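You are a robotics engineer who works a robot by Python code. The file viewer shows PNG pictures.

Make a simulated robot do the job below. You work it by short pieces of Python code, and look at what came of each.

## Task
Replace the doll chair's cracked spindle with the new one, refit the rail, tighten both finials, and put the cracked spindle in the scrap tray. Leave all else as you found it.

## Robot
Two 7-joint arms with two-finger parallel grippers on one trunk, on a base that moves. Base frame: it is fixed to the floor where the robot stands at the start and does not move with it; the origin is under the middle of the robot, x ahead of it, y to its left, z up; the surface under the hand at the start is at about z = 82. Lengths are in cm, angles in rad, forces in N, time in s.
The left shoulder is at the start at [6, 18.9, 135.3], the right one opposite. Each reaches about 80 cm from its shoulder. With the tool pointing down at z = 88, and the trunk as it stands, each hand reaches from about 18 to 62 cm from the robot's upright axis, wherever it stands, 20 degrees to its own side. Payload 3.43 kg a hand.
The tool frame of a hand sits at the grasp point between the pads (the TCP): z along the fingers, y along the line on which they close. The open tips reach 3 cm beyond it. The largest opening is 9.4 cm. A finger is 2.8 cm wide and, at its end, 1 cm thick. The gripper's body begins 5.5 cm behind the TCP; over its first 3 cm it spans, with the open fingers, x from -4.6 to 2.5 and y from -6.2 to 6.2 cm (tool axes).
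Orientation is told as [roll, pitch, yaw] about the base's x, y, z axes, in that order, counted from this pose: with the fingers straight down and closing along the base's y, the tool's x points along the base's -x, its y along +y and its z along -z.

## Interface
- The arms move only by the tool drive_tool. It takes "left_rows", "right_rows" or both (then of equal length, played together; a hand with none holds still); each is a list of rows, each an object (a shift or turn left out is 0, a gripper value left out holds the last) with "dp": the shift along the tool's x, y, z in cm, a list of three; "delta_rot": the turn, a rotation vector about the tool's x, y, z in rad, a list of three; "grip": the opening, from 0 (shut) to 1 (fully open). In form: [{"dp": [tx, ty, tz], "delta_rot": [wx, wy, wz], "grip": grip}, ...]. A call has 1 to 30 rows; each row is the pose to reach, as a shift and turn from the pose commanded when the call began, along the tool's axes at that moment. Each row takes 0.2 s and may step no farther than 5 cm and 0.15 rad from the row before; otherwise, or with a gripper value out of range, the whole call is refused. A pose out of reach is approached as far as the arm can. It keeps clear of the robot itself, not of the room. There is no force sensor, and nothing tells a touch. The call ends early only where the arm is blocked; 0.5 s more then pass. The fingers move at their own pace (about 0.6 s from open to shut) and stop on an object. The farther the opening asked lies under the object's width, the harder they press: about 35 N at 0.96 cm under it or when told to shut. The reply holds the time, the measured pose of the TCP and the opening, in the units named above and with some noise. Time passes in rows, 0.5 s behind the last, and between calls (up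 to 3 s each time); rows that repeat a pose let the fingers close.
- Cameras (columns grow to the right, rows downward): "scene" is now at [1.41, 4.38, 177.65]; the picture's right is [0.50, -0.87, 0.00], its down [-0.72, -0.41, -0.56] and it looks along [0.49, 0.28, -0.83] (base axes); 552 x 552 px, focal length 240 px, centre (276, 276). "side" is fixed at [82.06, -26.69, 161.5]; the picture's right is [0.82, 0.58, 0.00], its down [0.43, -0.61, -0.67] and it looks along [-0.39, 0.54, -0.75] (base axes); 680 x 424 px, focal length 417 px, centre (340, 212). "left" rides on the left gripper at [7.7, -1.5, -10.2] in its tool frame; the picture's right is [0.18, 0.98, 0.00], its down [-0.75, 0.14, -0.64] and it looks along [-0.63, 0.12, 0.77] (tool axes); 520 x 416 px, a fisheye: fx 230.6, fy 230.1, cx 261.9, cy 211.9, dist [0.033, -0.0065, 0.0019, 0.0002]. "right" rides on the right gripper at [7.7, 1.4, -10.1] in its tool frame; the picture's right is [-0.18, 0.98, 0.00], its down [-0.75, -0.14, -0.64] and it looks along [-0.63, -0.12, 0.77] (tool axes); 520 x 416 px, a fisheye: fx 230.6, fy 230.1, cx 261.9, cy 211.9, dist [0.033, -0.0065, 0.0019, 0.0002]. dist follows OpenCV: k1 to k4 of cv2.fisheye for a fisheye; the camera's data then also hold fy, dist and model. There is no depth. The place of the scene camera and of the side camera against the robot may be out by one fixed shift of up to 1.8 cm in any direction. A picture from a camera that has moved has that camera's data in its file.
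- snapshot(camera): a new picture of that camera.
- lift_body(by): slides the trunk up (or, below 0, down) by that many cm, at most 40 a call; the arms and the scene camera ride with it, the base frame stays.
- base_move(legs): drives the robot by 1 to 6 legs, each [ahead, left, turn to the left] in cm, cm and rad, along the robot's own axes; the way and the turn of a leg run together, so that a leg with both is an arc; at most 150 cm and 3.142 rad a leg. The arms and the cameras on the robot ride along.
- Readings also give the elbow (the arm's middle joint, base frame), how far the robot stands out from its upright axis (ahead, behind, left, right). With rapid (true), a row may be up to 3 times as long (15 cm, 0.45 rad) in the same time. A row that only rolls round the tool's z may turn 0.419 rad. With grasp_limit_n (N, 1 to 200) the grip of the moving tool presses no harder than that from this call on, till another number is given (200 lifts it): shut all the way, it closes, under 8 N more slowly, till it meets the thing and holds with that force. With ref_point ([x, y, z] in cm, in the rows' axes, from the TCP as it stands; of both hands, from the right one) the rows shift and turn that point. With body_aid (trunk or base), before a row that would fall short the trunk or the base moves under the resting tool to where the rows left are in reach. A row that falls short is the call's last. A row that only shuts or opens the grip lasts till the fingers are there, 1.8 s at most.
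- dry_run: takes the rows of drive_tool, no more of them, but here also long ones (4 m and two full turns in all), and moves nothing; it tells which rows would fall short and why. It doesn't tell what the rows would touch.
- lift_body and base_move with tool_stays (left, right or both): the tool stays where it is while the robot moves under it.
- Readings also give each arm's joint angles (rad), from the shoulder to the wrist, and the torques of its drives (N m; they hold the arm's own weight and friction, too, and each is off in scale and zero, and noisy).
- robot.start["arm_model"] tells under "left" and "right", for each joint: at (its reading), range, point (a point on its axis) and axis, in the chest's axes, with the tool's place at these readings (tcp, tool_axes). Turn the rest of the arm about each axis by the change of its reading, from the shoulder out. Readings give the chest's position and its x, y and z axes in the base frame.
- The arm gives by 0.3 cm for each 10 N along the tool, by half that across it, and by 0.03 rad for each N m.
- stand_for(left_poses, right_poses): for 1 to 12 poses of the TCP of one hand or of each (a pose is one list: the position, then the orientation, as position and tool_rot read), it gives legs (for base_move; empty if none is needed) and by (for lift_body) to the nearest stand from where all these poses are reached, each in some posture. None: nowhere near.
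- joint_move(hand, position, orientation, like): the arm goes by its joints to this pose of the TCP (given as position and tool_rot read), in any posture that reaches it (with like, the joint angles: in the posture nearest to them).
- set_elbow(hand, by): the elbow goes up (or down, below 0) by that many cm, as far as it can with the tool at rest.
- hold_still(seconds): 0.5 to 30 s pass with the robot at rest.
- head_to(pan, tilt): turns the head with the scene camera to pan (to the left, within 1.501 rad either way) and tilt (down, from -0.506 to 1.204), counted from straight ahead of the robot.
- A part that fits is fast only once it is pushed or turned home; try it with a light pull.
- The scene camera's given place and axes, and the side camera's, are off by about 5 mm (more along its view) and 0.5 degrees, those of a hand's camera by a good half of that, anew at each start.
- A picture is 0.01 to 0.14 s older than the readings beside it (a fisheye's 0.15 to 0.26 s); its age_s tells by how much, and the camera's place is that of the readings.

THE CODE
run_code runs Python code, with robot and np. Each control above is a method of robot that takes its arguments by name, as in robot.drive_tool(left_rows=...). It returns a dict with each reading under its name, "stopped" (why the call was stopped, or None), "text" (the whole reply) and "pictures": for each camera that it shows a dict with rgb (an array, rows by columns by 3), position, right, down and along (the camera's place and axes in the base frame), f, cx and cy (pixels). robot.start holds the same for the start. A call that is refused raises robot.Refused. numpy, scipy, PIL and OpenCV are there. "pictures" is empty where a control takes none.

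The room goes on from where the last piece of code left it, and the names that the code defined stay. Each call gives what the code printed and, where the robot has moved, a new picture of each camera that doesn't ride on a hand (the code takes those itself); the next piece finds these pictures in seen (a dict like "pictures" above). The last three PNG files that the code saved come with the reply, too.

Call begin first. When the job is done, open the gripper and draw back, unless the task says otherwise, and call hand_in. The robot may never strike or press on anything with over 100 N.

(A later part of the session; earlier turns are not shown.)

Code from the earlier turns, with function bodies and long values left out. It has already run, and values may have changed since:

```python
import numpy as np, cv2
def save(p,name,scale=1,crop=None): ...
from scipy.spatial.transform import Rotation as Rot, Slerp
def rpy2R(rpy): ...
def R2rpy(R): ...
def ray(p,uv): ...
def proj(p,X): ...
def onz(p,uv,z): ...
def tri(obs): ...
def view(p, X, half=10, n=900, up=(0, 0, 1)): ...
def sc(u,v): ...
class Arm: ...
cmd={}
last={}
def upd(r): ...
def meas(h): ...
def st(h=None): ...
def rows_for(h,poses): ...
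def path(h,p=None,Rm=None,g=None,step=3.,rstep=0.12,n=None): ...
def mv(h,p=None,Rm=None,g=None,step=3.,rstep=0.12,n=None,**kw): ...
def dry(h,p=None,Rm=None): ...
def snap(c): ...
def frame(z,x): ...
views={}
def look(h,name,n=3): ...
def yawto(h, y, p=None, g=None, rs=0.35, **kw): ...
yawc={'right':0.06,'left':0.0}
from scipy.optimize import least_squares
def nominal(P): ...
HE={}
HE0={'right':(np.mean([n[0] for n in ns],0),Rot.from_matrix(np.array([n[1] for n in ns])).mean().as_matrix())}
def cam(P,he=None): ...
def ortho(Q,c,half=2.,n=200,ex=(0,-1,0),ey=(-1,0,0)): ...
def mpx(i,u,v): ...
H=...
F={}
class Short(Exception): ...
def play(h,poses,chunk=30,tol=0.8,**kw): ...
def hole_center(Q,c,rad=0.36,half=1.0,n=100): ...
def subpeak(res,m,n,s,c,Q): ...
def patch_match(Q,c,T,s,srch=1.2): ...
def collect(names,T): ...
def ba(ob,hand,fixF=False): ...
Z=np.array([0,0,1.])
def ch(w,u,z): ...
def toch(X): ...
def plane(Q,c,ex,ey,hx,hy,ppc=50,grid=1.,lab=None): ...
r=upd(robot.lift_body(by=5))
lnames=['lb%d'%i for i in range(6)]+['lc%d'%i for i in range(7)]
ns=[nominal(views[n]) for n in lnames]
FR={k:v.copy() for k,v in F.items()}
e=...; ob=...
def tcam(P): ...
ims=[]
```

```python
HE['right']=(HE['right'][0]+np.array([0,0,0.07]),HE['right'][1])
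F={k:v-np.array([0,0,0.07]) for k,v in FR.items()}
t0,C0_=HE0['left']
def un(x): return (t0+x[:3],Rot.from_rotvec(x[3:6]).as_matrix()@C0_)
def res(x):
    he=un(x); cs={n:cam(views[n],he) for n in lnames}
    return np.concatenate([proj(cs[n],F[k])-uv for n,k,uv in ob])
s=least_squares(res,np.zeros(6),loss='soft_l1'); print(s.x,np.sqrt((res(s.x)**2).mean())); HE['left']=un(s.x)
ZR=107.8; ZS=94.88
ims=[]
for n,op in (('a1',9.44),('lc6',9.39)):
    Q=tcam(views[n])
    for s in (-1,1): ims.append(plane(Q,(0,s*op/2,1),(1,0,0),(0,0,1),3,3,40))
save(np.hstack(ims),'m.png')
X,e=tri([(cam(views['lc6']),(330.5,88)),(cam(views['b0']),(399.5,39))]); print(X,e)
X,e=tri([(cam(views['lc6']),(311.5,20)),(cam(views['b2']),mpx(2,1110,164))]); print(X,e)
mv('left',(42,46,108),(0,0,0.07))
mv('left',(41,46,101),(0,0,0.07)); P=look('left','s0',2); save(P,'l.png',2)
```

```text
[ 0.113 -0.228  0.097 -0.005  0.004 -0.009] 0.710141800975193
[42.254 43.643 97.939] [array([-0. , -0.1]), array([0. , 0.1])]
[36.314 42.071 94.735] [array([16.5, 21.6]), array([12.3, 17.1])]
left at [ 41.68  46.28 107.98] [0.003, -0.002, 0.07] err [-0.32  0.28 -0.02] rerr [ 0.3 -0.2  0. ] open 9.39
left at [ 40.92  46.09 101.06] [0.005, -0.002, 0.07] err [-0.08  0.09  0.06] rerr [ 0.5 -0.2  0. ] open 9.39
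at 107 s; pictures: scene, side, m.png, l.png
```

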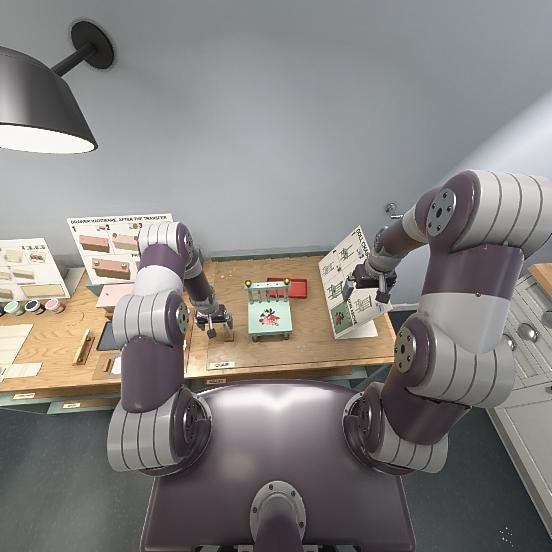

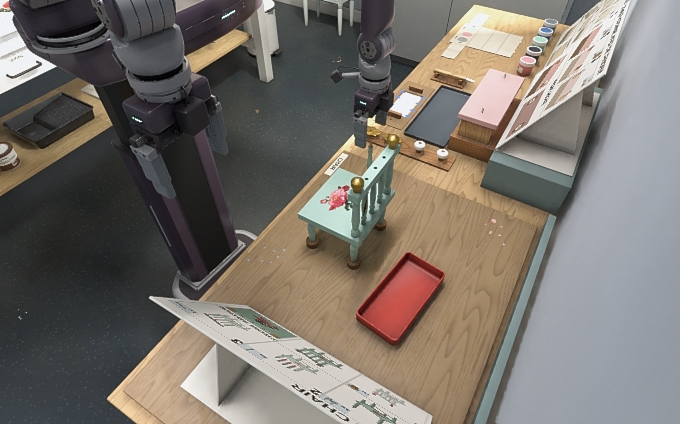

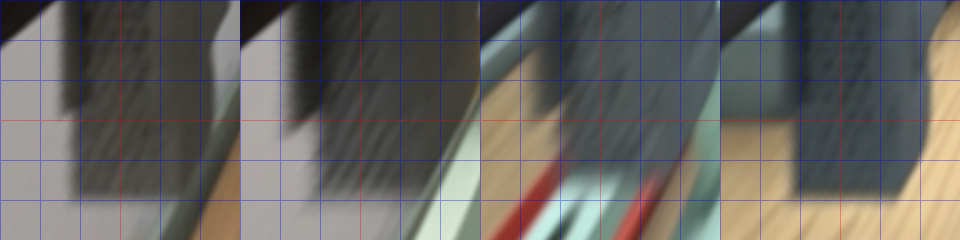

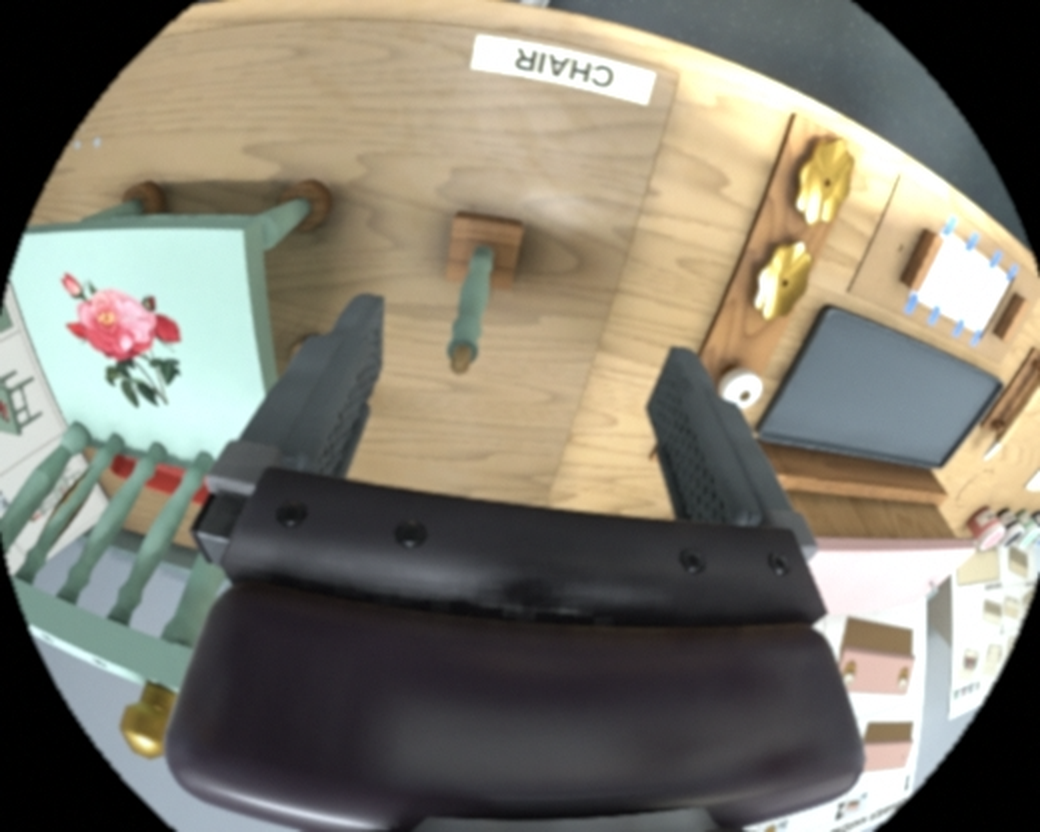

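```python
mv('left',(42,46,118),(0,0,0.07))
for a,b in [((236,34.5),(311.5,19.5)),((324.5,52.5),(363.5,36.5)),((328.5,35.5),(366.5,28)),((238.5,17.5),(313,10))]:
    print(tri([(cam(views['s0']),a),(cam(views['lc6']),b)]))
print(tri([(cam(views['s0']),(229.5,182)),(cam(views['lc6']),(330.5,88)),(cam(views['b0']),(399.5,39))]))
mv('left',(52,44,120),(0,0,0.07)); P=look('left','t0',2)
m1=plane(cam(P),(55,35,82.3),(0,-1,0),(-1,0,0),35,30,12,grid=5)
m2=plane(cam(views['c1']),(55,10,82.3),(0,-1,0),(-1,0,0),25,30,12,grid=5)
save(np.hstack([m1,m2]),'m.png')
```

```text
left at [ 41.66  45.98 118.  ] [0.005, -0.004, 0.07] err [-0.34 -0.02  0.  ] rerr [ 0.5 -0.4  0. ] open 9.39
(array([32.116, 40.903, 83.072]), [array([-0.2, -0.5]), array([0.1, 0.3])])
(array([31.338, 50.773, 83.735]), [array([-0.1, -0.2]), array([0.1, 0.1])])
(array([29.413, 50.634, 83.762]), [array([0.3, 1. ]), array([-0.2, -0.6])])
(array([30.122, 40.663, 82.58 ]), [array([-0., -0.]), array([0., 0.])])
(array([42.269, 43.981, 97.28 ]), [array([-0.9, -0.4]), array([ 0.9, -0. ]), array([-0.3,  0.4])])
left at [ 51.7   43.98 120.12] [0.005, -0.002, 0.07] err [-0.3  -0.02  0.12] rerr [ 0.5 -0.2  0. ] open 9.39
at 111 s; pictures: scene, side, m.png
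```

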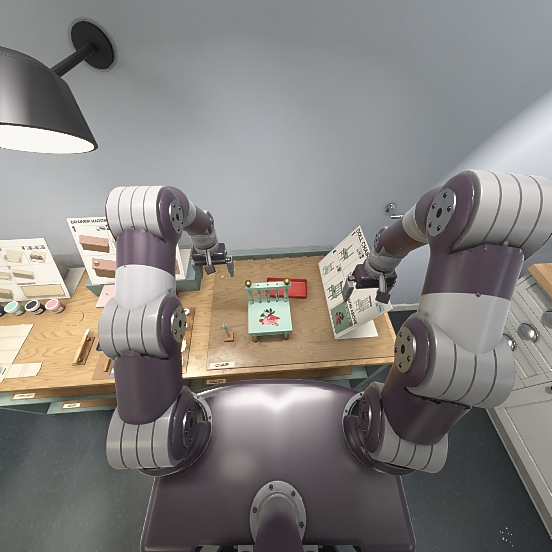

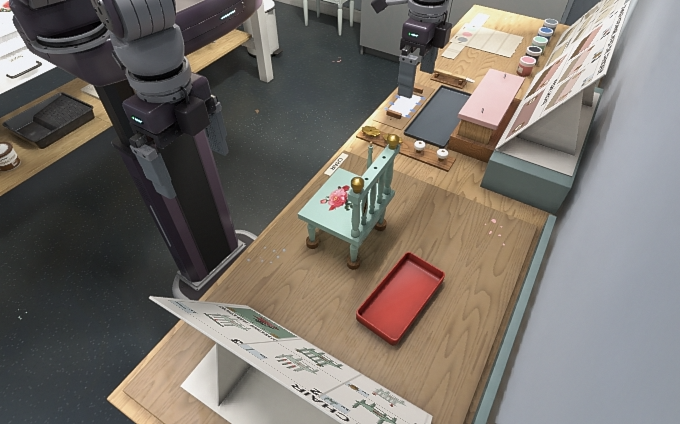

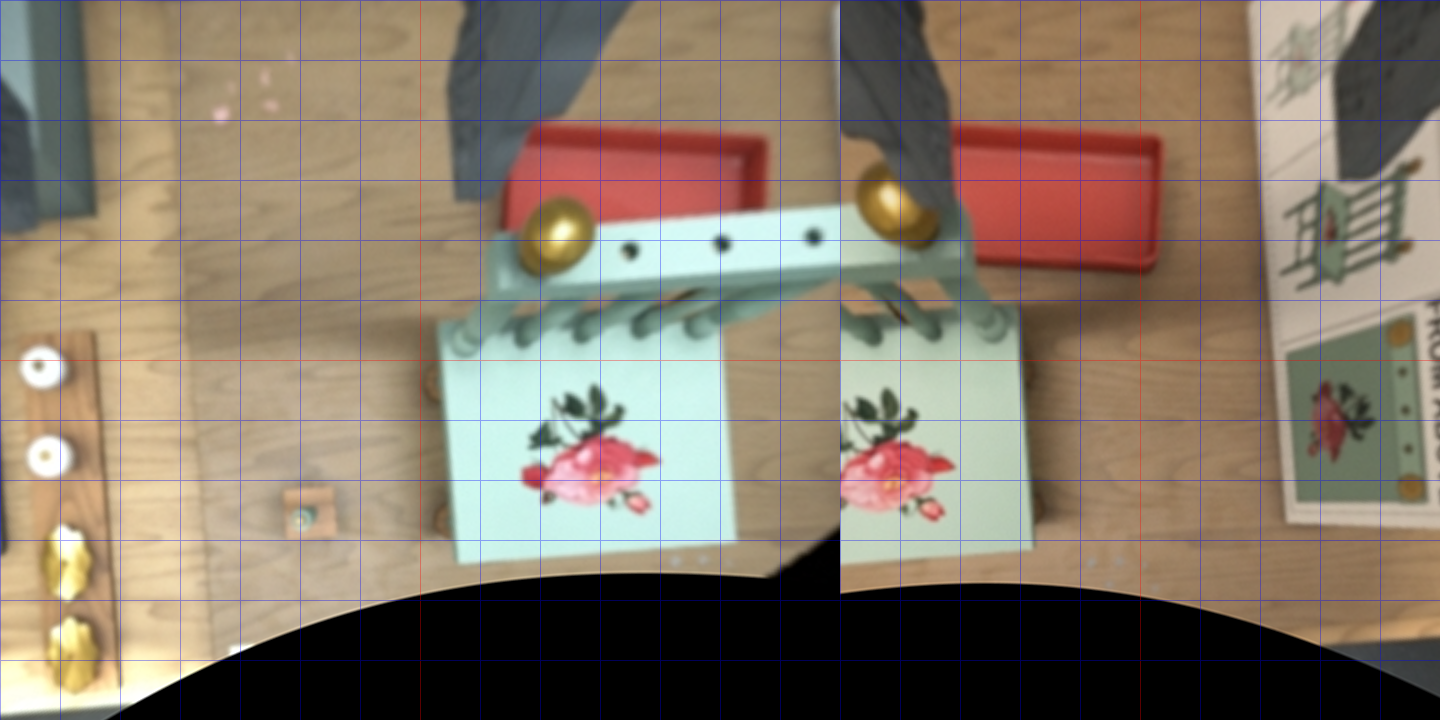

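```python
def sweep(n1,n2,c,zs,half=3):
    out=[]
    for z in zs:
        ims=[]
        for n in (n1,n2):
            a=ortho(cam(views[n]),(c[0],c[1],z),half,80).astype(np.float32).mean(2); a=cv2.GaussianBlur(a,(0,0),1.5)-cv2.GaussianBlur(a,(0,0),8); ims.append((a-a.mean())/a.std())
        out.append((ims[0]*ims[1]).mean())
    i=int(np.argmax(out)); return round(zs[i],2),round(float(out[i]),2)
zs=np.arange(80,86,0.05)
for a,b,c in [('c1','b0',(37,12)),('c1','c2',(37,12)),('c1','b5',(37,12)),('c1','b4',(37,12)),('c0','c1',(37,12)),('t0','s0',(52,48)),('t0','lc6',(52,48)),('t0','b4',(75,49)),('s0','lc6',(31,46)),('s0','b2',(31,46)),('b2','b3',(31,46)),('b2','b5',(31,46))]:
    print(a,b,c,sweep(a,b,c,zs))
def settle(h,p,tol=0.04,it=3,verbose=True,**kw):
    # bring the measured TCP onto p
    p=np.array(p,float)
    for i in range(it):
        pm=np.mean([upd(robot.hold_still(seconds=0.5))[h+'_position'] for _ in range(2)],0)
        e=p-pm
        if np.linalg.norm(e)<tol*1.5 or i==it-1: break
        play(h,path(h,cmd[h][0]+e*0.9,n=1),**kw)
    if verbose: print(h,'settled err',pm-p,'cmd off',cmd[h][0]-p)
    return pm
FIN={'left':ch(0,7.2,0),'right':ch(0,-7.2,0)}; print(FIN)
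```

```text
c1 b0 (37, 12) (np.float64(83.2), 0.12)
c1 c2 (37, 12) (np.float64(82.3), 0.12)
c1 b5 (37, 12) (np.float64(83.45), 0.06)
c1 b4 (37, 12) (np.float64(85.05), 0.14)
c0 c1 (37, 12) (np.float64(83.25), 0.07)
t0 s0 (52, 48) (np.float64(83.1), 0.17)
t0 lc6 (52, 48) (np.float64(82.75), 0.82)
t0 b4 (75, 49) (np.float64(83.1), 0.95)
s0 lc6 (31, 46) (np.float64(83.25), 0.92)
s0 b2 (31, 46) (np.float64(83.25), 0.74)
b2 b3 (31, 46) (np.float64(82.95), 0.93)
b2 b5 (31, 46) (np.float64(81.0), 0.35)
{'left': array([53.064, 34.033,  0.   ]), 'right': array([54.139, 19.673,  0.   ])}
at 111 s; pictures: none, as the robot has not moved
```

```python
mv('left',FIN['left']+[0,0,117],(0,0,0.07),g=0.5)
mv('right',(40,18,116),(0,0,0.5))
mv('right',(42,26.5,109),(0,-0.9,0.56)); st('right')
yawto('left',-1.5); 
settle('left',FIN['left']+[0,0,114.6])
P=look('right','o0',1); save(P,'r.png',2)
def obsv(P,c,hx=4,hy=4,ppc=60,grid=1.):
    Q=cam(P); a=np.array(c)-Q['position']; a[2]=0; a/=np.linalg.norm(a)
    return plane(Q,c,np.cross(a,Z),-Z,hx,hy,ppc,grid)
save(obsv(P,FIN['left']+[0,0,110]),'v.png')
st('left')
```

```text
left at [ 52.91  33.85 117.04] [0.006, 0.003, 0.071] err [-0.15 -0.18  0.04] rerr [0.6 0.3 0.1] open 4.72
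right at [ 40.    17.96 116.12] [-0.005, 0.003, 0.495] err [ 0.   -0.04  0.12] rerr [-0.6  0.  -0.5] open 9.44
STOPPED None
clock: 116.2
left_position: [53.02, 33.99, 117.0]
left_tool_rot: [0.004, 0.003, 0.071]
left_opening: 4.72
left_joint angles: [-0.178, 0.946, 0.009, 1.504, -0.007, 0.682, 0.25]
left_joint torques: [-0.7, -16.94, -9.17, -4.09, 0.02, -0.14, -0.06]
left_elbow: [33.33, 37.5, 156.36]
right_position: [41.2, 22.26, 112.42]
right_tool_rot: [0.009, -0.457, 0.528]
right_opening: 9.44
right_joint angles: [-0.447, -0.11, 1.682, 1.073, 0.846, 0.058, -0.918]
right_joint torques: [0.29, -10.99, -6.91, -3.86, -0.04, -0.24, -0.02]
right_elbow: [18.82, 10.61, 153.32]
right hand out of reach, approached as far as the arm can: row 5 (row 5: joint 3 at its end (1 is at the shoulder); short by 1.3 cm and 0.105 rad)
right joints allow a turn about the tool's z of: [5.934, -2.094]
trunk travel left (down, up): [-98.1, 0.9]
robot x, y, heading: [-0.02, 23.18, 0.005]
stands out: [57.9, 23.0, 26.5, 27.6]
chest position: [0.25, 23.35, 140.73]
chest axes: [[1.0, 0.003, -0.0022], [-0.003, 1.0, -0.0002], [0.0022, 0.0002, 1.0]]
head pan, tilt: [0.0, 0.949]
Traceback (most recent call last):
  File "code22", line 4, in <module>
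    mv('right',(42,26.5,109),(0,-0.9,0.56)); st('right')
    ~~^^^^^^^^^^^^^^^^^^^^^^^^^^^^^^^^^^^^^
  File "code3", line 46, in mv
    r=play(h,path(h,p,Rm,g,step,rstep,n),**kw)
  File "code13", line 11, in play
    cmd[h]=list(meas(h)); raise Short()
                          ^^^^^^^^^^^^^
Short
at 116 s; pictures: scene, side
```

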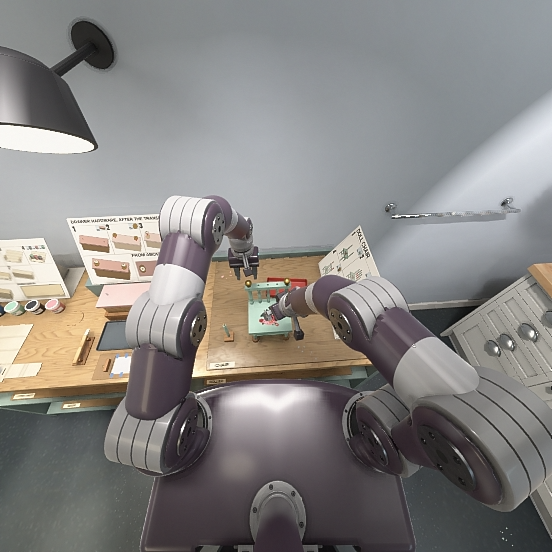

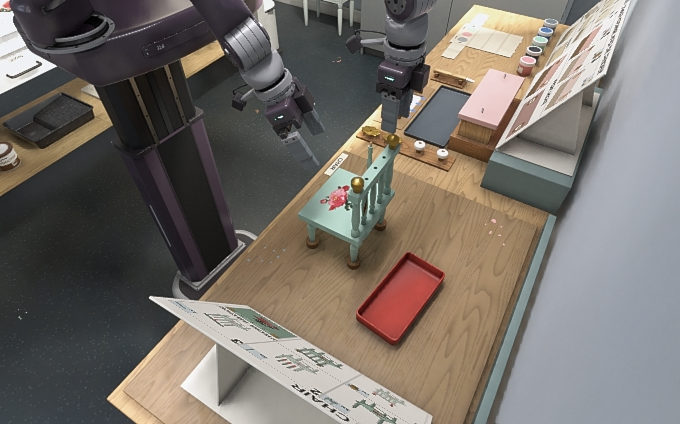

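```python
AM=robot.start['arm_model']
def fk(h,q,pts=False):
    m=AM[h]; Rr=np.eye(3); t=np.zeros(3); P=[]
    for i in range(7):
        a=np.array(m['axis'][i]); a=a/np.linalg.norm(a); p=np.array(m['point'][i]); Ri=Rot.from_rotvec(a*(q[i]-m['at'][i])).as_matrix()
        P.append(Rr@p+t)
        t=t+Rr@(p-Ri@p); Rr=Rr@Ri
    Rc=np.array(last['chest axes']).T; pc=np.array(last['chest position'])
    pos=pc+Rc@(Rr@np.array(m['tcp'])+t); Ro=Rc@Rr@np.array(m['tool_axes']).T
    if pts: return pos,Ro,np.array([pc+Rc@p for p in P])
    return pos,Ro
def ik(h,p,Rm,q0,w=0.02):
    if np.shape(Rm)==(3,): Rm=rpy2R(Rm)
    rg=np.array(AM[h]['range']); q0=np.clip(np.array(q0,float),rg[:,0]+.03,rg[:,1]-.03)
    def f(q):
        a,b=fk(h,q); return np.concatenate([(a-p),20*Rot.from_matrix(b@Rm.T).as_rotvec(),w*(q-q0)])
    s=least_squares(f,q0,bounds=(rg[:,0]+.02,rg[:,1]-.02)); return s.x,np.linalg.norm(f(s.x)[:6])
print(fk('right',last['right_joint angles'])[0],last['right_position'],fk('left',last['left_joint angles'])[0],last['left_position'])
def jm(h,p,rpy,like):
    r=upd(robot.joint_move(hand=h,position=[float(x) for x in p],orientation=[float(x) for x in rpy],like=[float(x) for x in like]))
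    if r['stopped']: print(r['text'])
    cmd[h]=[np.array(p,float),rpy2R(rpy)]; yawc[h]=rpy[2]
    print('jm err',meas(h)[0]-cmd[h][0]); st(h)
    if np.linalg.norm(meas(h)[0]-cmd[h][0])>0.8: cmd[h]=list(meas(h)); raise Short()
q,e=ik('right',(42,26.5,109),(0,-0.9,0.56),[-0.55,0.6,0.4,1.9,0,-0.6,0]); print(q,e); print(fk('right',q,True)[2])
```

```text
[ 40.98   22.167 112.509] [41.2, 22.26, 112.42] [ 52.93   33.919 117.034] [53.02, 33.99, 117.0]
[-0.547  0.851  0.644  1.846 -0.008 -1.1   -0.004] 2.181190044298855e-05
[[  6.165   4.346 130.741]
 [  6.177   4.338 140.741]
 [ 16.374  10.562 151.201]
 [ 30.098  18.969 148.926]
 [ 31.524  19.856 139.764]
 [ 28.39   17.972 121.74 ]
 [ 33.039  20.886 117.392]]
at 116 s; pictures: none, as the robot has not moved
```

```python
def jsim(h,q1,n=8):
    q0=np.array(last[h+'_joint angles'])
    for s in np.linspace(0,1,n+1): print('  ',fk(h,q0+(q1-q0)*s)[0])
mv('right',(42,12,118),(0,-0.3,0.3)); st('right')
q,e=ik('right',(45,14,118),(0,-0.9,0.24),[-0.24,0.6,0.5,1.9,0,-0.9,0]); print(q,e); jsim('right',q)
```

```text
right at [ 41.85  12.04 117.82] [0.006, -0.304, 0.296] err [-0.15  0.04 -0.18] rerr [ 0.7 -0.2 -0.2] open 9.44
right [41.85, 12.04, 117.82] [0.006, -0.304, 0.296] open 9.44 q [-0.183, 0.129, 0.906, 1.752, 0.656, 0.063, -0.759] tq [0.32, -11.91, -6.08, -3.22, -0.01, -0.17, -0.01] elb [23.22, 7.87, 161.54]
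[-0.246  0.518  0.622  2.124  0.01  -1.024 -0.001] 7.016538425953187e-06
   [ 41.731  11.792 117.884]
   [ 42.334  10.575 117.194]
   [ 43.001   9.778 116.779]
   [ 43.678   9.438 116.592]
   [ 44.302   9.561 116.589]
   [ 44.805  10.13  116.74 ]
   [ 45.123  11.104 117.027]
   [ 45.202  12.421 117.445]
   [ 45.  14. 118.]
at 117 s; pictures: scene, side
```

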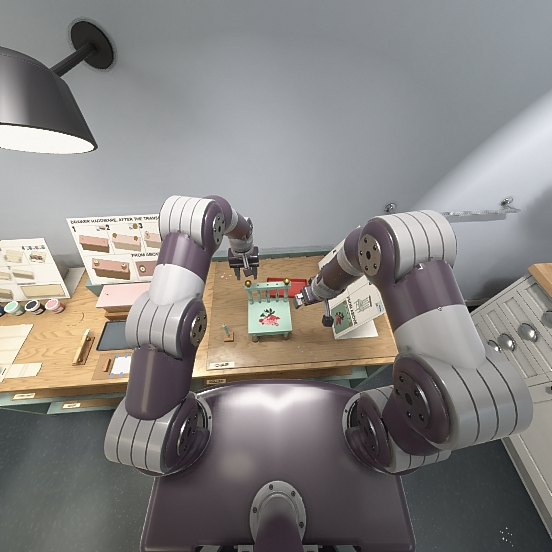

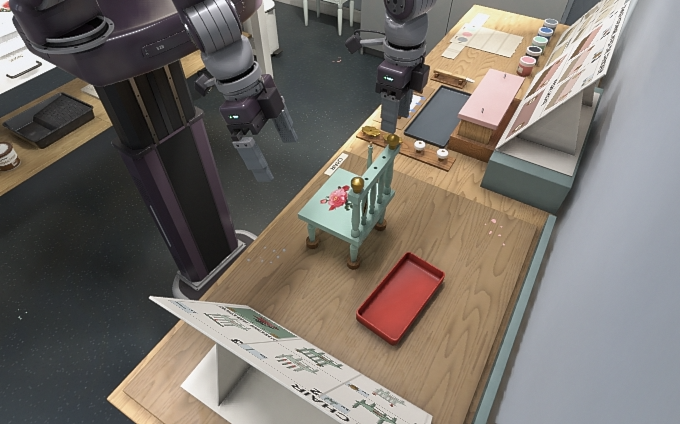

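```python
jm('right',(45,14,118),(0,-0.9,0.24),q)
mv('right',(42,26.5,109),(0,-0.9,0.56)); st('right')
yawto('left',-1.5); 
settle('left',FIN['left']+[0,0,114.6])
P=look('right','o0',1); save(P,'r.png',2)
def obsv(P,c,hx=4,hy=4,ppc=60,grid=1.):
    Q=cam(P); a=np.array(c)-Q['position']; a[2]=0; a/=np.linalg.norm(a)
    return plane(Q,c,np.cross(a,Z),-Z,hx,hy,ppc,grid)
save(obsv(P,FIN['left']+[0,0,110]),'v.png')
st('left')
```

```text
jm err [-0.11  0.    0.03]
right [44.89, 14.0, 118.03] [-0.002, -0.896, 0.245] open 9.44 q [-0.237, 0.489, 0.728, 2.044, -0.002, -1.016, -0.002] tq [-0.06, -13.86, -5.39, -0.74, 0.03, -0.76, 0.01] elb [29.04, 10.18, 157.89]
right at [ 42.1   26.67 108.98] [-0.003, -0.898, 0.561] err [ 0.1   0.17 -0.02] rerr [-0.3  0.1 -0.1] open 9.44
right [42.1, 26.67, 108.98] [-0.003, -0.898, 0.561] open 9.44 q [-0.546, 0.812, 0.77, 1.735, -0.005, -1.075, -0.005] tq [0.62, -15.31, -4.95, -0.68, -0.05, -0.68, -0.09] elb [29.47, 18.8, 149.28]
left settled err [ 0.056 -0.033 -0.065] cmd off [ 0.269 -0.238 -0.026]
left [53.12, 34.0, 114.53] [0.002, 0.001, -1.5] open 4.72 q [-0.178, 0.969, 0.133, 1.407, -0.002, 0.628, -1.323] tq [-0.64, -16.77, -9.5, -4.0, 0.01, -0.08, -0.06] elb [34.2, 36.98, 154.94]
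at 129 s; pictures: scene, side, r.png, v.png
```

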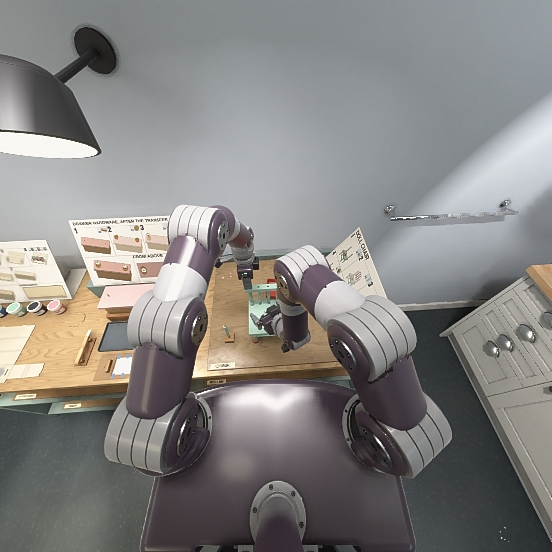

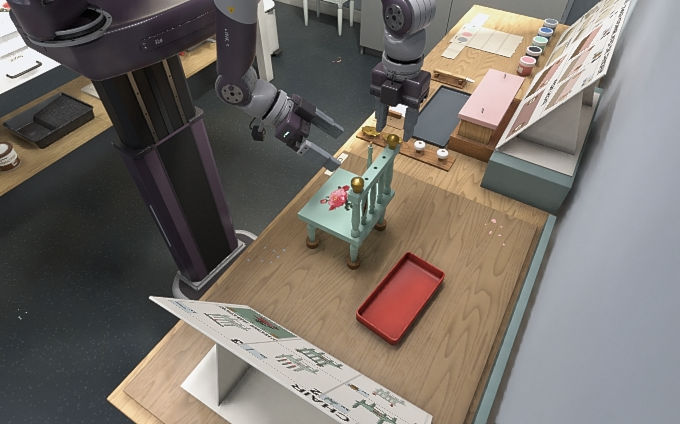

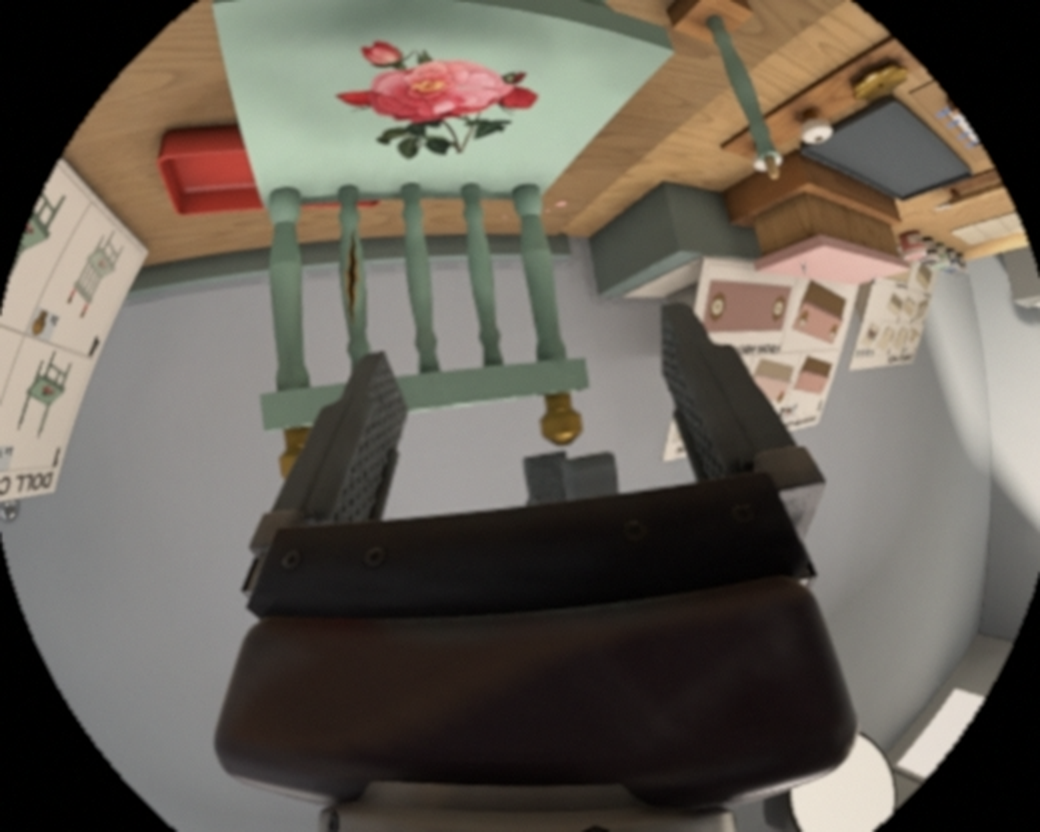

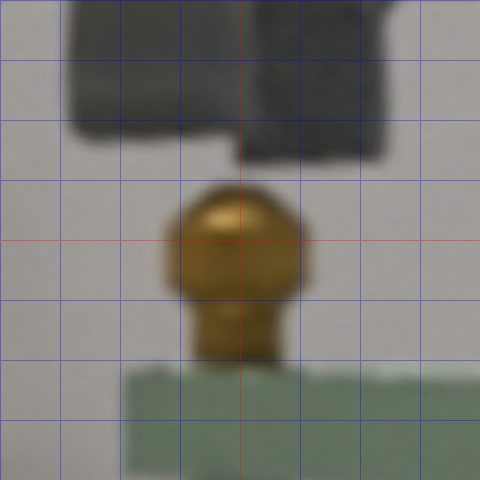

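```python
def grip(h,g,lim=None,n=1):
    kw={} if lim is None else {'grasp_limit_n':lim}
    r=play(h,path(h,g=g,n=n),**kw); r=upd(robot.hold_still(seconds=0.5)); print(h,'opening',r[h+'_opening'],'pos',r[h+'_position'])
def tq(h,n=3):
    return np.mean([upd(robot.hold_still(seconds=0.5))[h+'_joint torques'] for _ in range(n)],0)
yawto('left',-2.6)
mv('left',cmd['left'][0]-[0,0,3.1],g=0.45,step=1.5)
settle('left',FIN['left']+[0,0,111.45])
print(tq('left'))
grip('left',0,25)
print(tq('left'))
ims=[obsv(look('right','o',1),FIN['left']+[0,0,110],3,4,50)]
for y in (-2.45,-2.3,-2.1):
    yawto('left',y,rs=0.08); print(y,last['left_tool_rot'],last['left_position'],last['left_opening'],tq('left',2))
    ims.append(obsv(look('right','o',1),FIN['left']+[0,0,110],3,4,50))
save(np.hstack(ims),'v.png'); save(look('left','x',1),'l.png',2)
```

```text
left at [ 53.19  33.92 111.42] [0.0, -0.001, -2.599] err [-0.14  0.13 -0.05] rerr [-0.1  0.1  0.1] open 4.24
left settled err [-0.024  0.002  0.03 ] cmd off [ 0.083 -0.143  0.033]
[ -0.46  -16.867  -9.333  -3.973  -0.01   -0.103  -0.063]
left opening 2.34 pos [52.99, 34.02, 111.5]
[ -1.317 -16.473  -8.807  -3.563   0.19    0.167  -0.103]
-2.45 [-0.001, -0.001, -2.457] [52.93, 34.01, 111.51] 2.34 [ -1.355 -16.06   -8.59   -3.405   0.25    0.22   -0.06 ]
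-2.3 [0.001, -0.001, -2.304] [53.06, 34.07, 111.55] 2.34 [ -1.245 -16.115  -8.675  -3.275   0.275   0.225  -0.105]
-2.1 [-0.004, 0.003, -2.102] [53.02, 33.94, 111.55] 2.34 [ -1.025 -16.355  -8.76   -3.5     0.095   0.245  -0.025]
at 148 s; pictures: scene, side, v.png, l.png
```

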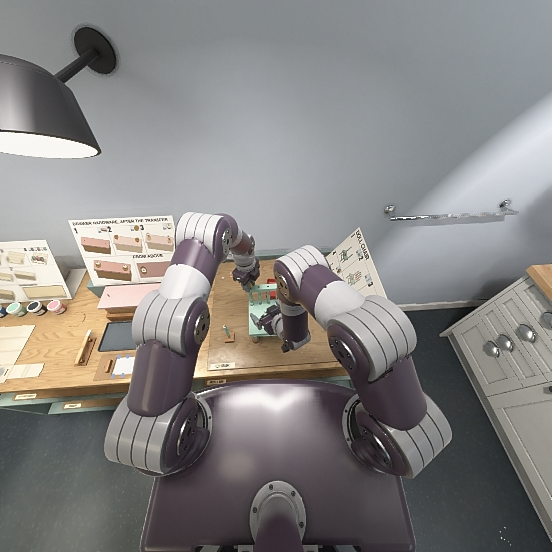

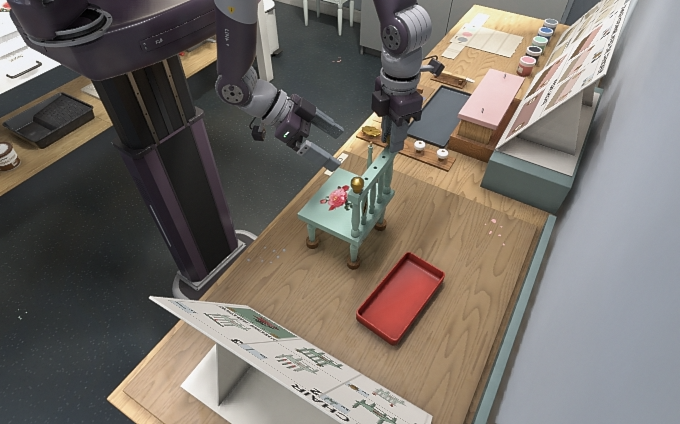

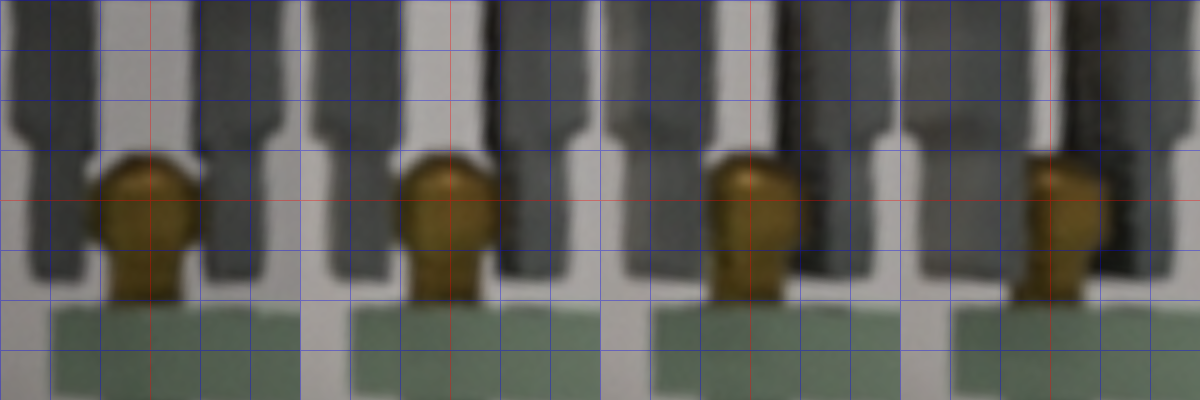

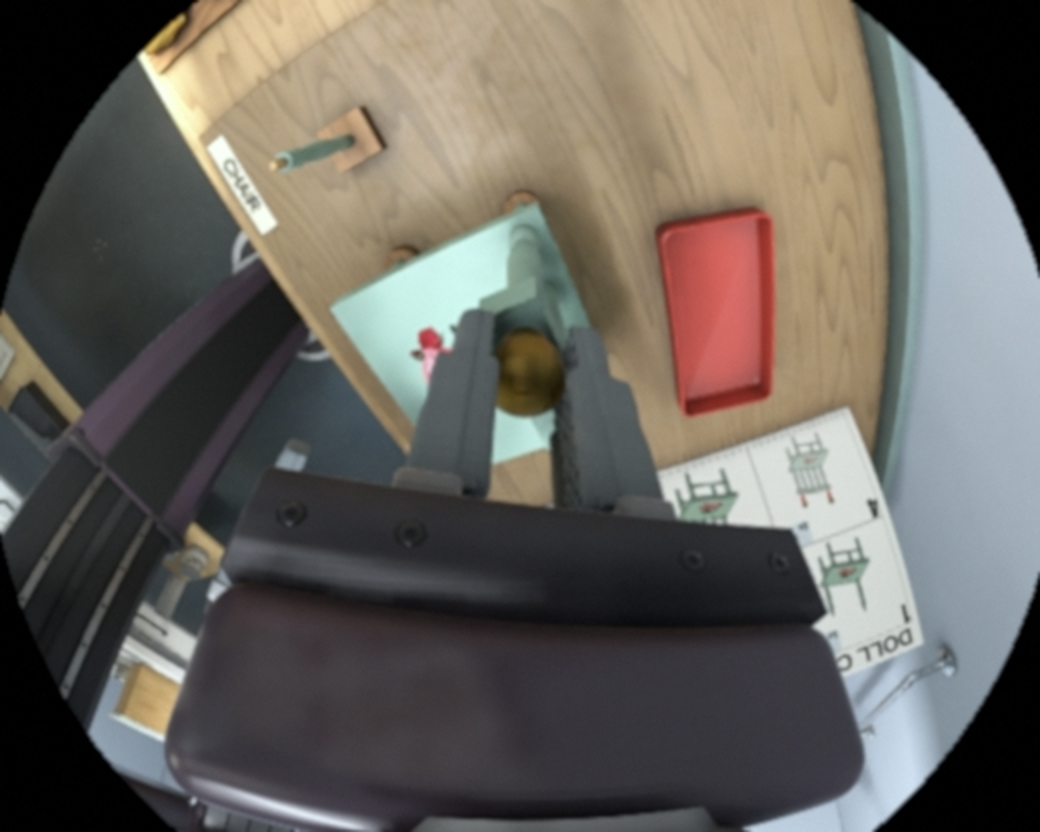

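```python
def screw(h,y,dz,rs=0.14,**kw):
    yawto(h,y,p=cmd[h][0]+np.array([0,0,dz]),rs=rs,**kw)
    print(h,'yaw',round(y,2),last[h+'_tool_rot'],last[h+'_position'],'cmdz',round(cmd[h][0][2],2),last[h+'_opening'],tq(h,2))
ims=ims[:1]
for y in (-1.2,-0.3,0.55):
    screw('left',y,0.02)
    ims.append(obsv(look('right','o',1),FIN['left']+[0,0,110],3,4,50))
save(np.hstack(ims),'v.png',1.25)
```

```text
left yaw -1.2 [-0.002, 0.008, -1.204] [53.03, 33.95, 111.55] cmdz 111.5 2.34 [ -1.09  -16.785  -9.39   -3.905   0.18    0.01   -0.1  ]
left yaw -0.3 [0.002, 0.002, -0.301] [53.05, 33.93, 111.57] cmdz 111.52 2.34 [ -0.545 -18.035 -10.19   -4.26    0.055  -0.02   -0.085]
left yaw 0.55 [0.003, -0.002, 0.552] [53.02, 33.96, 111.59] cmdz 111.54 2.35 [ -1.115 -16.62   -8.98   -3.535   0.145   0.11   -0.06 ]
at 157 s; pictures: scene, side, v.png
```

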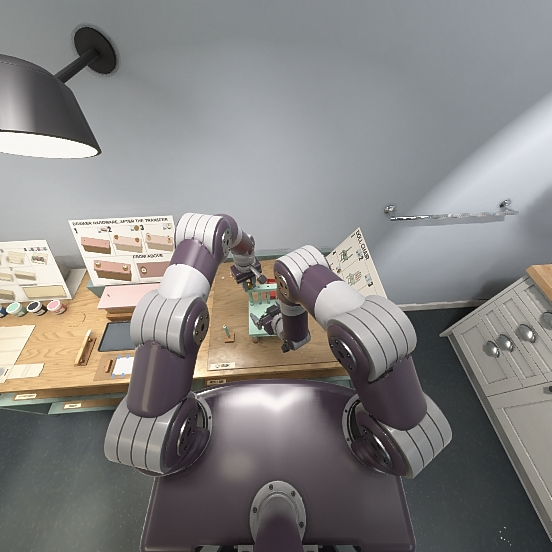

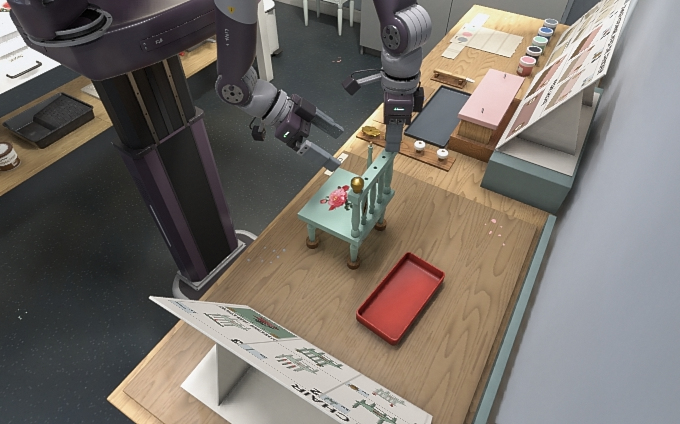

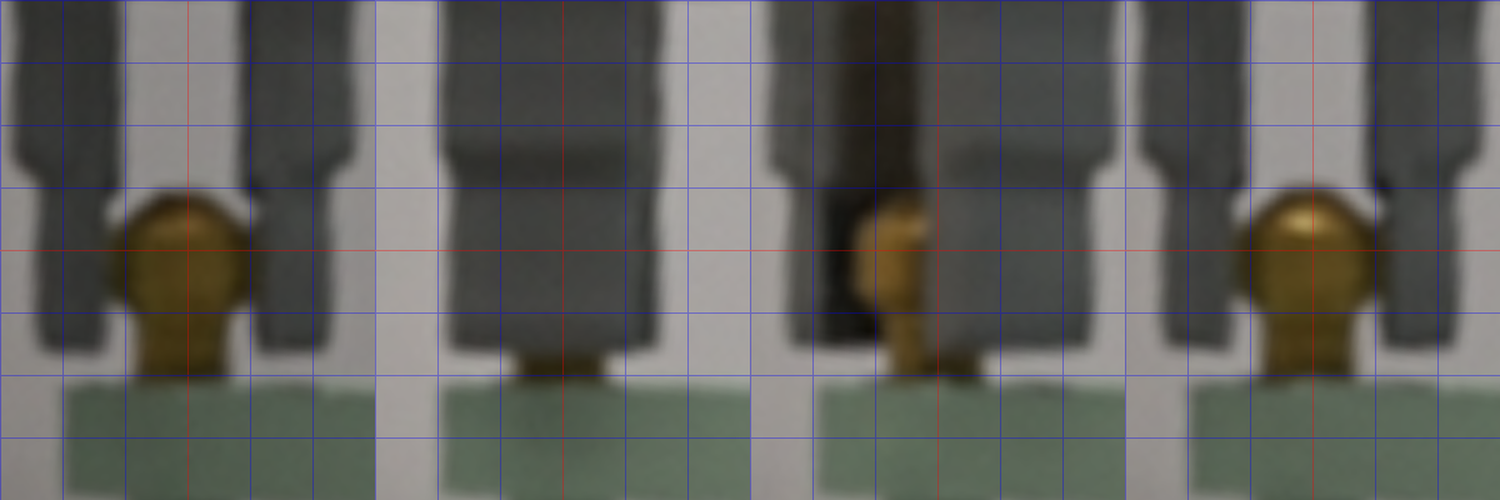

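```python
def edges(P,c,side=1.4):
    im=obsv(P,c,3,5,50,grid=0).astype(np.float32)
    out=[]
    col=im[:,145:155].mean(1)[:,2]; col2=im[:,int(150+side*50)-5:int(150+side*50)+5].mean(1)[:,2]
    zz=c[2]-(np.arange(500)-250)/50
    def edge(col,lo,hi):
        g=-np.gradient(cv2.GaussianBlur(col[:,None],(0,0),2)[:,0]); m=(zz>lo)&(zz<hi); g=np.where(m,g,0); i=np.argmax(g); w=np.clip(g[i-8:i+9]-0.3*g[i],0,None); return float((zz[i-8:i+9]*w).sum()/w.sum())
    return round(edge(col,110.5,113.5),3),round(edge(col2,107.3,108.3),3)
cL=FIN['left']+[0,0,110]
print('start',edges(views['o0'],cL),'now',edges(views['o'],cL))
screw('left',2.7,0.05)
grip('left',0.45)
yawto('left',-2.6)
P=look('right','o',1); print(edges(P,cL)); ims=[obsv(P,cL,3,4,50)]
print(tq('left'),last['left_position'])
save(np.hstack(ims),'v.png',1.25)
```

```text
start (110.911, 107.777) now (111.012, 107.943)
left yaw 2.7 [0.0, -0.002, 2.703] [52.98, 33.9, 111.71] cmdz 111.59 2.35 [ -1.03  -16.77   -9.14   -3.735   0.15    0.075  -0.09 ]
left opening 4.26 pos [53.0, 33.95, 111.45]
(110.995, 107.861)
[ -0.45  -16.883  -9.48   -4.02   -0.01   -0.107  -0.063] [52.94, 33.96, 111.6]
at 169 s; pictures: scene, side, v.png
```

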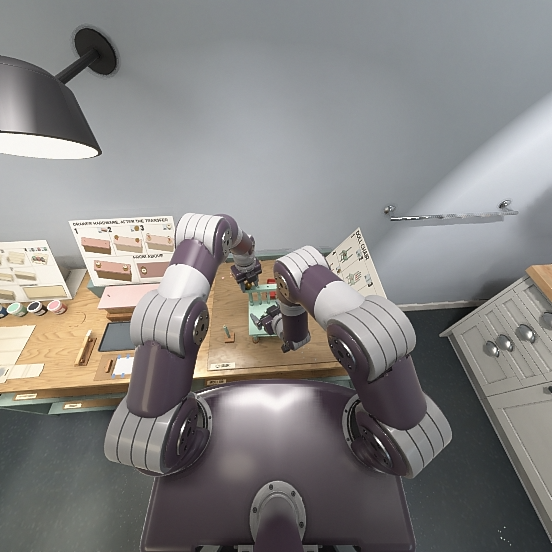

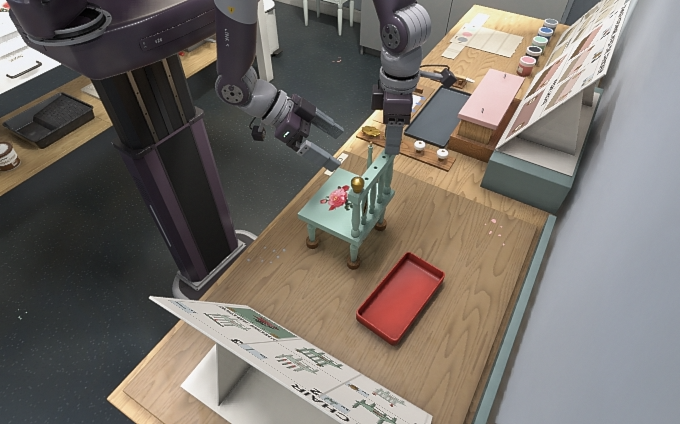

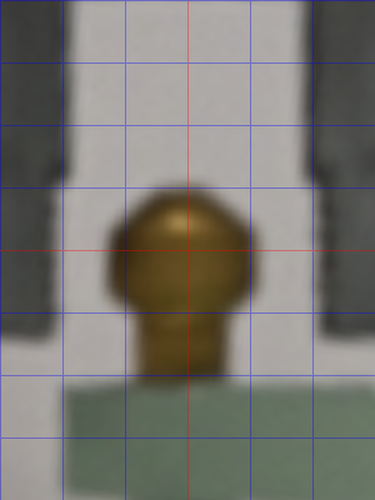

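```python
def shift(P0,P1,c,hx=1.5,hy=1.5,ex=None,ey=None,srch=0.6,ppc=40):
    Q=cam(P0); Q1=dict(Q); Q1['rgb']=P1['rgb']
    if ex is None:
        a=np.array(c)-Q['position']; a[2]=0; a/=np.linalg.norm(a); ex=np.cross(a,Z); ey=-Z
    T=plane(Q,c,ex,ey,hx,hy,ppc,0).astype(np.float32); I=plane(Q1,c,ex,ey,hx+srch,hy+srch,ppc,0).astype(np.float32)
    res=cv2.matchTemplate(I,T,cv2.TM_CCOEFF_NORMED); _,mx,_,(x,y)=cv2.minMaxLoc(res)
    if not(0<x<res.shape[1]-1 and 0<y<res.shape[0]-1): return None
    dx=0.5*(res[y,x-1]-res[y,x+1])/(res[y,x-1]-2*res[y,x]+res[y,x+1]); dy=0.5*(res[y-1,x]-res[y+1,x])/(res[y-1,x]-2*res[y,x]+res[y+1,x])
    return np.round([(x+dx-(res.shape[1]-1)/2)/ppc,-(y+dy-(res.shape[0]-1)/2)/ppc,mx],3)
def report(P0,P1,s=1):
    for k,c,hx,hy in [('finial',ch(0,7.2*s,110.1),1.4,1.2),('rail end',ch(-0.5,8.6*s,106.9),0.9,1.3),('post foot',ch(0,7.2*s,96),1.5,1.5),('rose',F['rose'],2,1.5)]:
        print(k,shift(P0,P1,c,hx,hy),end='; ')
    print()
report(views['o0'],views['o'])
print(views['o0']['tcp'],views['o']['tcp'],R2rpy(views['o0']['R']),R2rpy(views['o']['R']))
save(np.hstack([obsv(views[n],cL-[0,0,1.5],3,3,100,0) for n in ('o0','o')]),'v.png')
```

```text
finial [-0.067  0.069  0.931]; rail end [-0.068  0.034  0.981]; post foot [-0.076 -0.036  0.98 ]; rose [-0.007 -0.02   0.999]; 
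[ 42.12  26.62 109.  ] [ 42.12  26.62 108.99] [-0.003 -0.898  0.561] [-0.003 -0.898  0.56 ]
at 169 s; pictures: v.png
```

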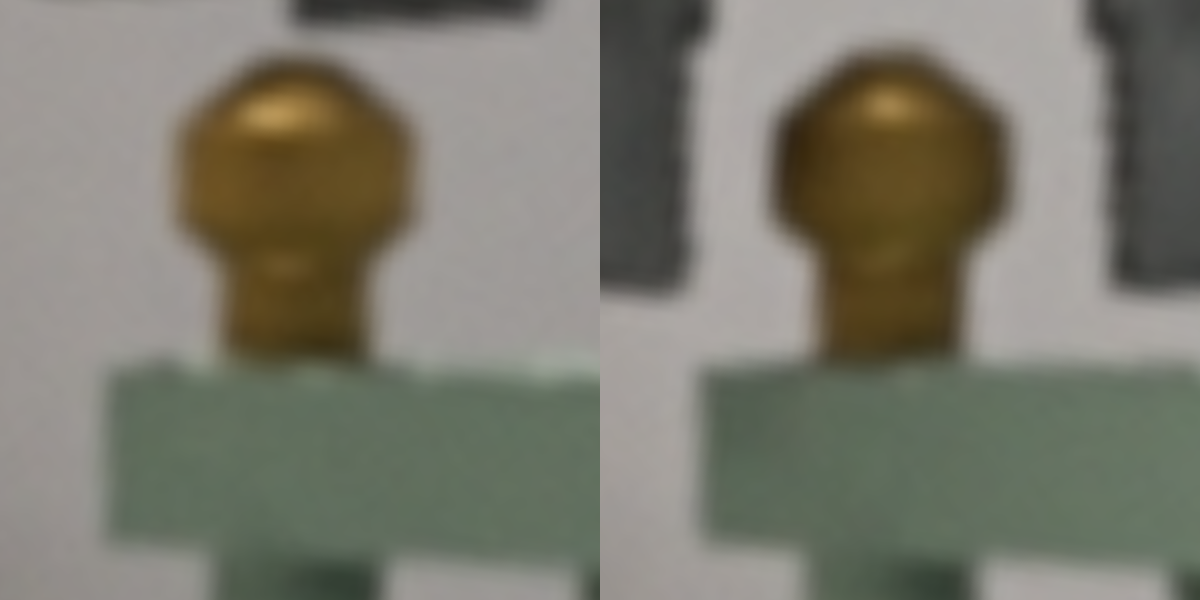

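```python
import time; t=time.time()
ims=[]
for k in range(2):
    grip('left',0,25)
    screw('left',2.7,0.09)
    grip('left',0.45)
    yawto('left',-2.6)
    P=look('right','o',1); print(edges(P,cL)); report(views['o0'],P); ims.append(obsv(P,cL,3,3,80,0))
save(np.hstack(ims),'v.png'); print(time.time()-t)
```

```text
left opening 2.34 pos [52.96, 33.98, 111.59]
left yaw 2.7 [-0.005, 0.001, 2.704] [52.91, 33.99, 111.75] cmdz 111.68 2.34 [ -1.135 -14.98   -8.23   -3.08    0.235  -0.05   -0.06 ]
left opening 4.24 pos [52.97, 33.87, 111.74]
(111.08, 107.846)
finial [-0.005  0.145  0.934]; rail end [0.013 0.026 0.985]; post foot [-0.001 -0.056  0.981]; rose [ 0.021 -0.044  0.998]; 
left opening 2.33 pos [53.02, 34.08, 111.64]
left yaw 2.7 [0.0, 0.001, 2.701] [53.05, 34.09, 111.78] cmdz 111.77 2.33 [ -0.63  -16.17   -8.705  -3.27    0.025   0.27   -0.12 ]
left opening 4.22 pos [52.89, 34.09, 111.77]
(111.158, 107.824)
finial [-0.093  0.243  0.94 ]; rail end [-0.079  0.035  0.968]; post foot [-0.094 -0.044  0.983]; rose [ 0.01  -0.029  0.998]; 
119.74393153190613
at 203 s; pictures: scene, side, v.png
```

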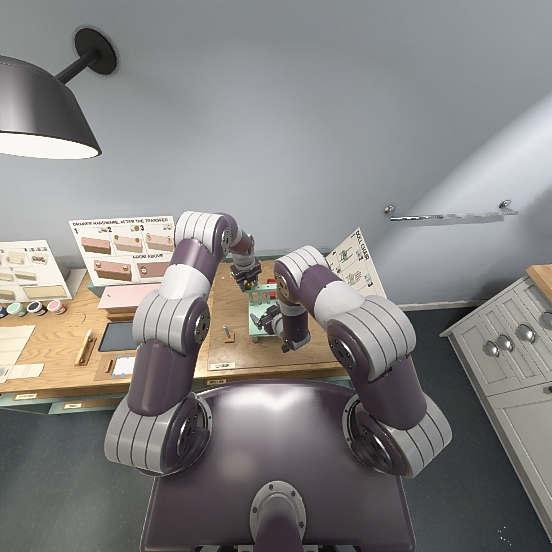

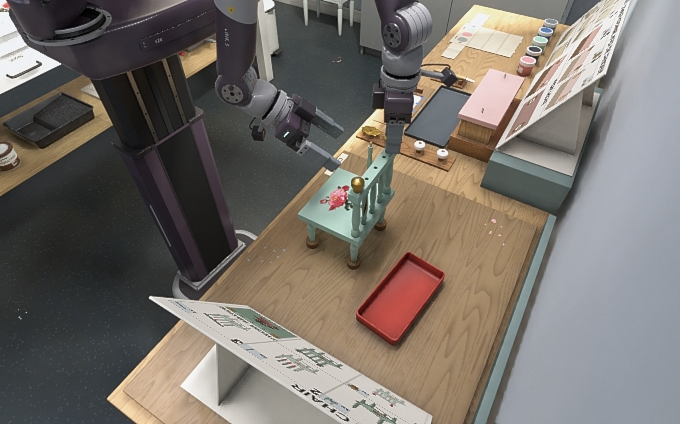

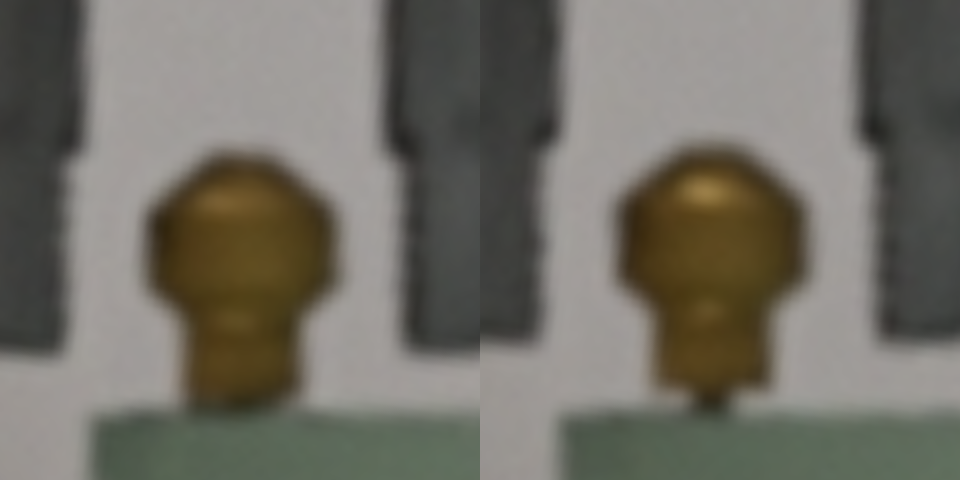

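```python
def trylift(h,oh,ref,s,dz=0.35):
    t0=tq(h,2); p0=cmd[h][0].copy(); z0=last[h+'_position'][2]
    P0=look(oh,'p0',1)
    play(h,path(h,p0+[0,0,dz],n=3)); t1=tq(h,2); z1=last[h+'_position'][2]
    P1=look(oh,'p1',1); sh=shift(P0,P1,ch(-0.5,8.6*s,106.6),0.9,1.0)
    print('lift test: dz',round(z1-z0,2),'dtq',(t1-t0)[1:4],'rail moved',sh)
    return p0,sh,(t1-t0),z1-z0
grip('left',0,25)
screw('left',2.7,0.09)
p0,sh,dt,dz=trylift('left','right',views['o0'],1)
save(np.hstack([obsv(views[n],cL-[0,0,1],3,3,80,0) for n in ('p0','p1')]),'v.png')
```

```text
left opening 2.34 pos [53.1, 34.12, 111.77]
left yaw 2.7 [-0.004, 0.002, 2.706] [52.94, 33.98, 111.94] cmdz 111.86 2.34 [ -1.16  -16.505  -8.915  -3.78    0.215   0.09   -0.065]
lift test: dz 0.22 dtq [-0.55 -0.41 -0.45] rail moved [-0.034 -0.022  0.998]
at 217 s; pictures: scene, side, v.png
```

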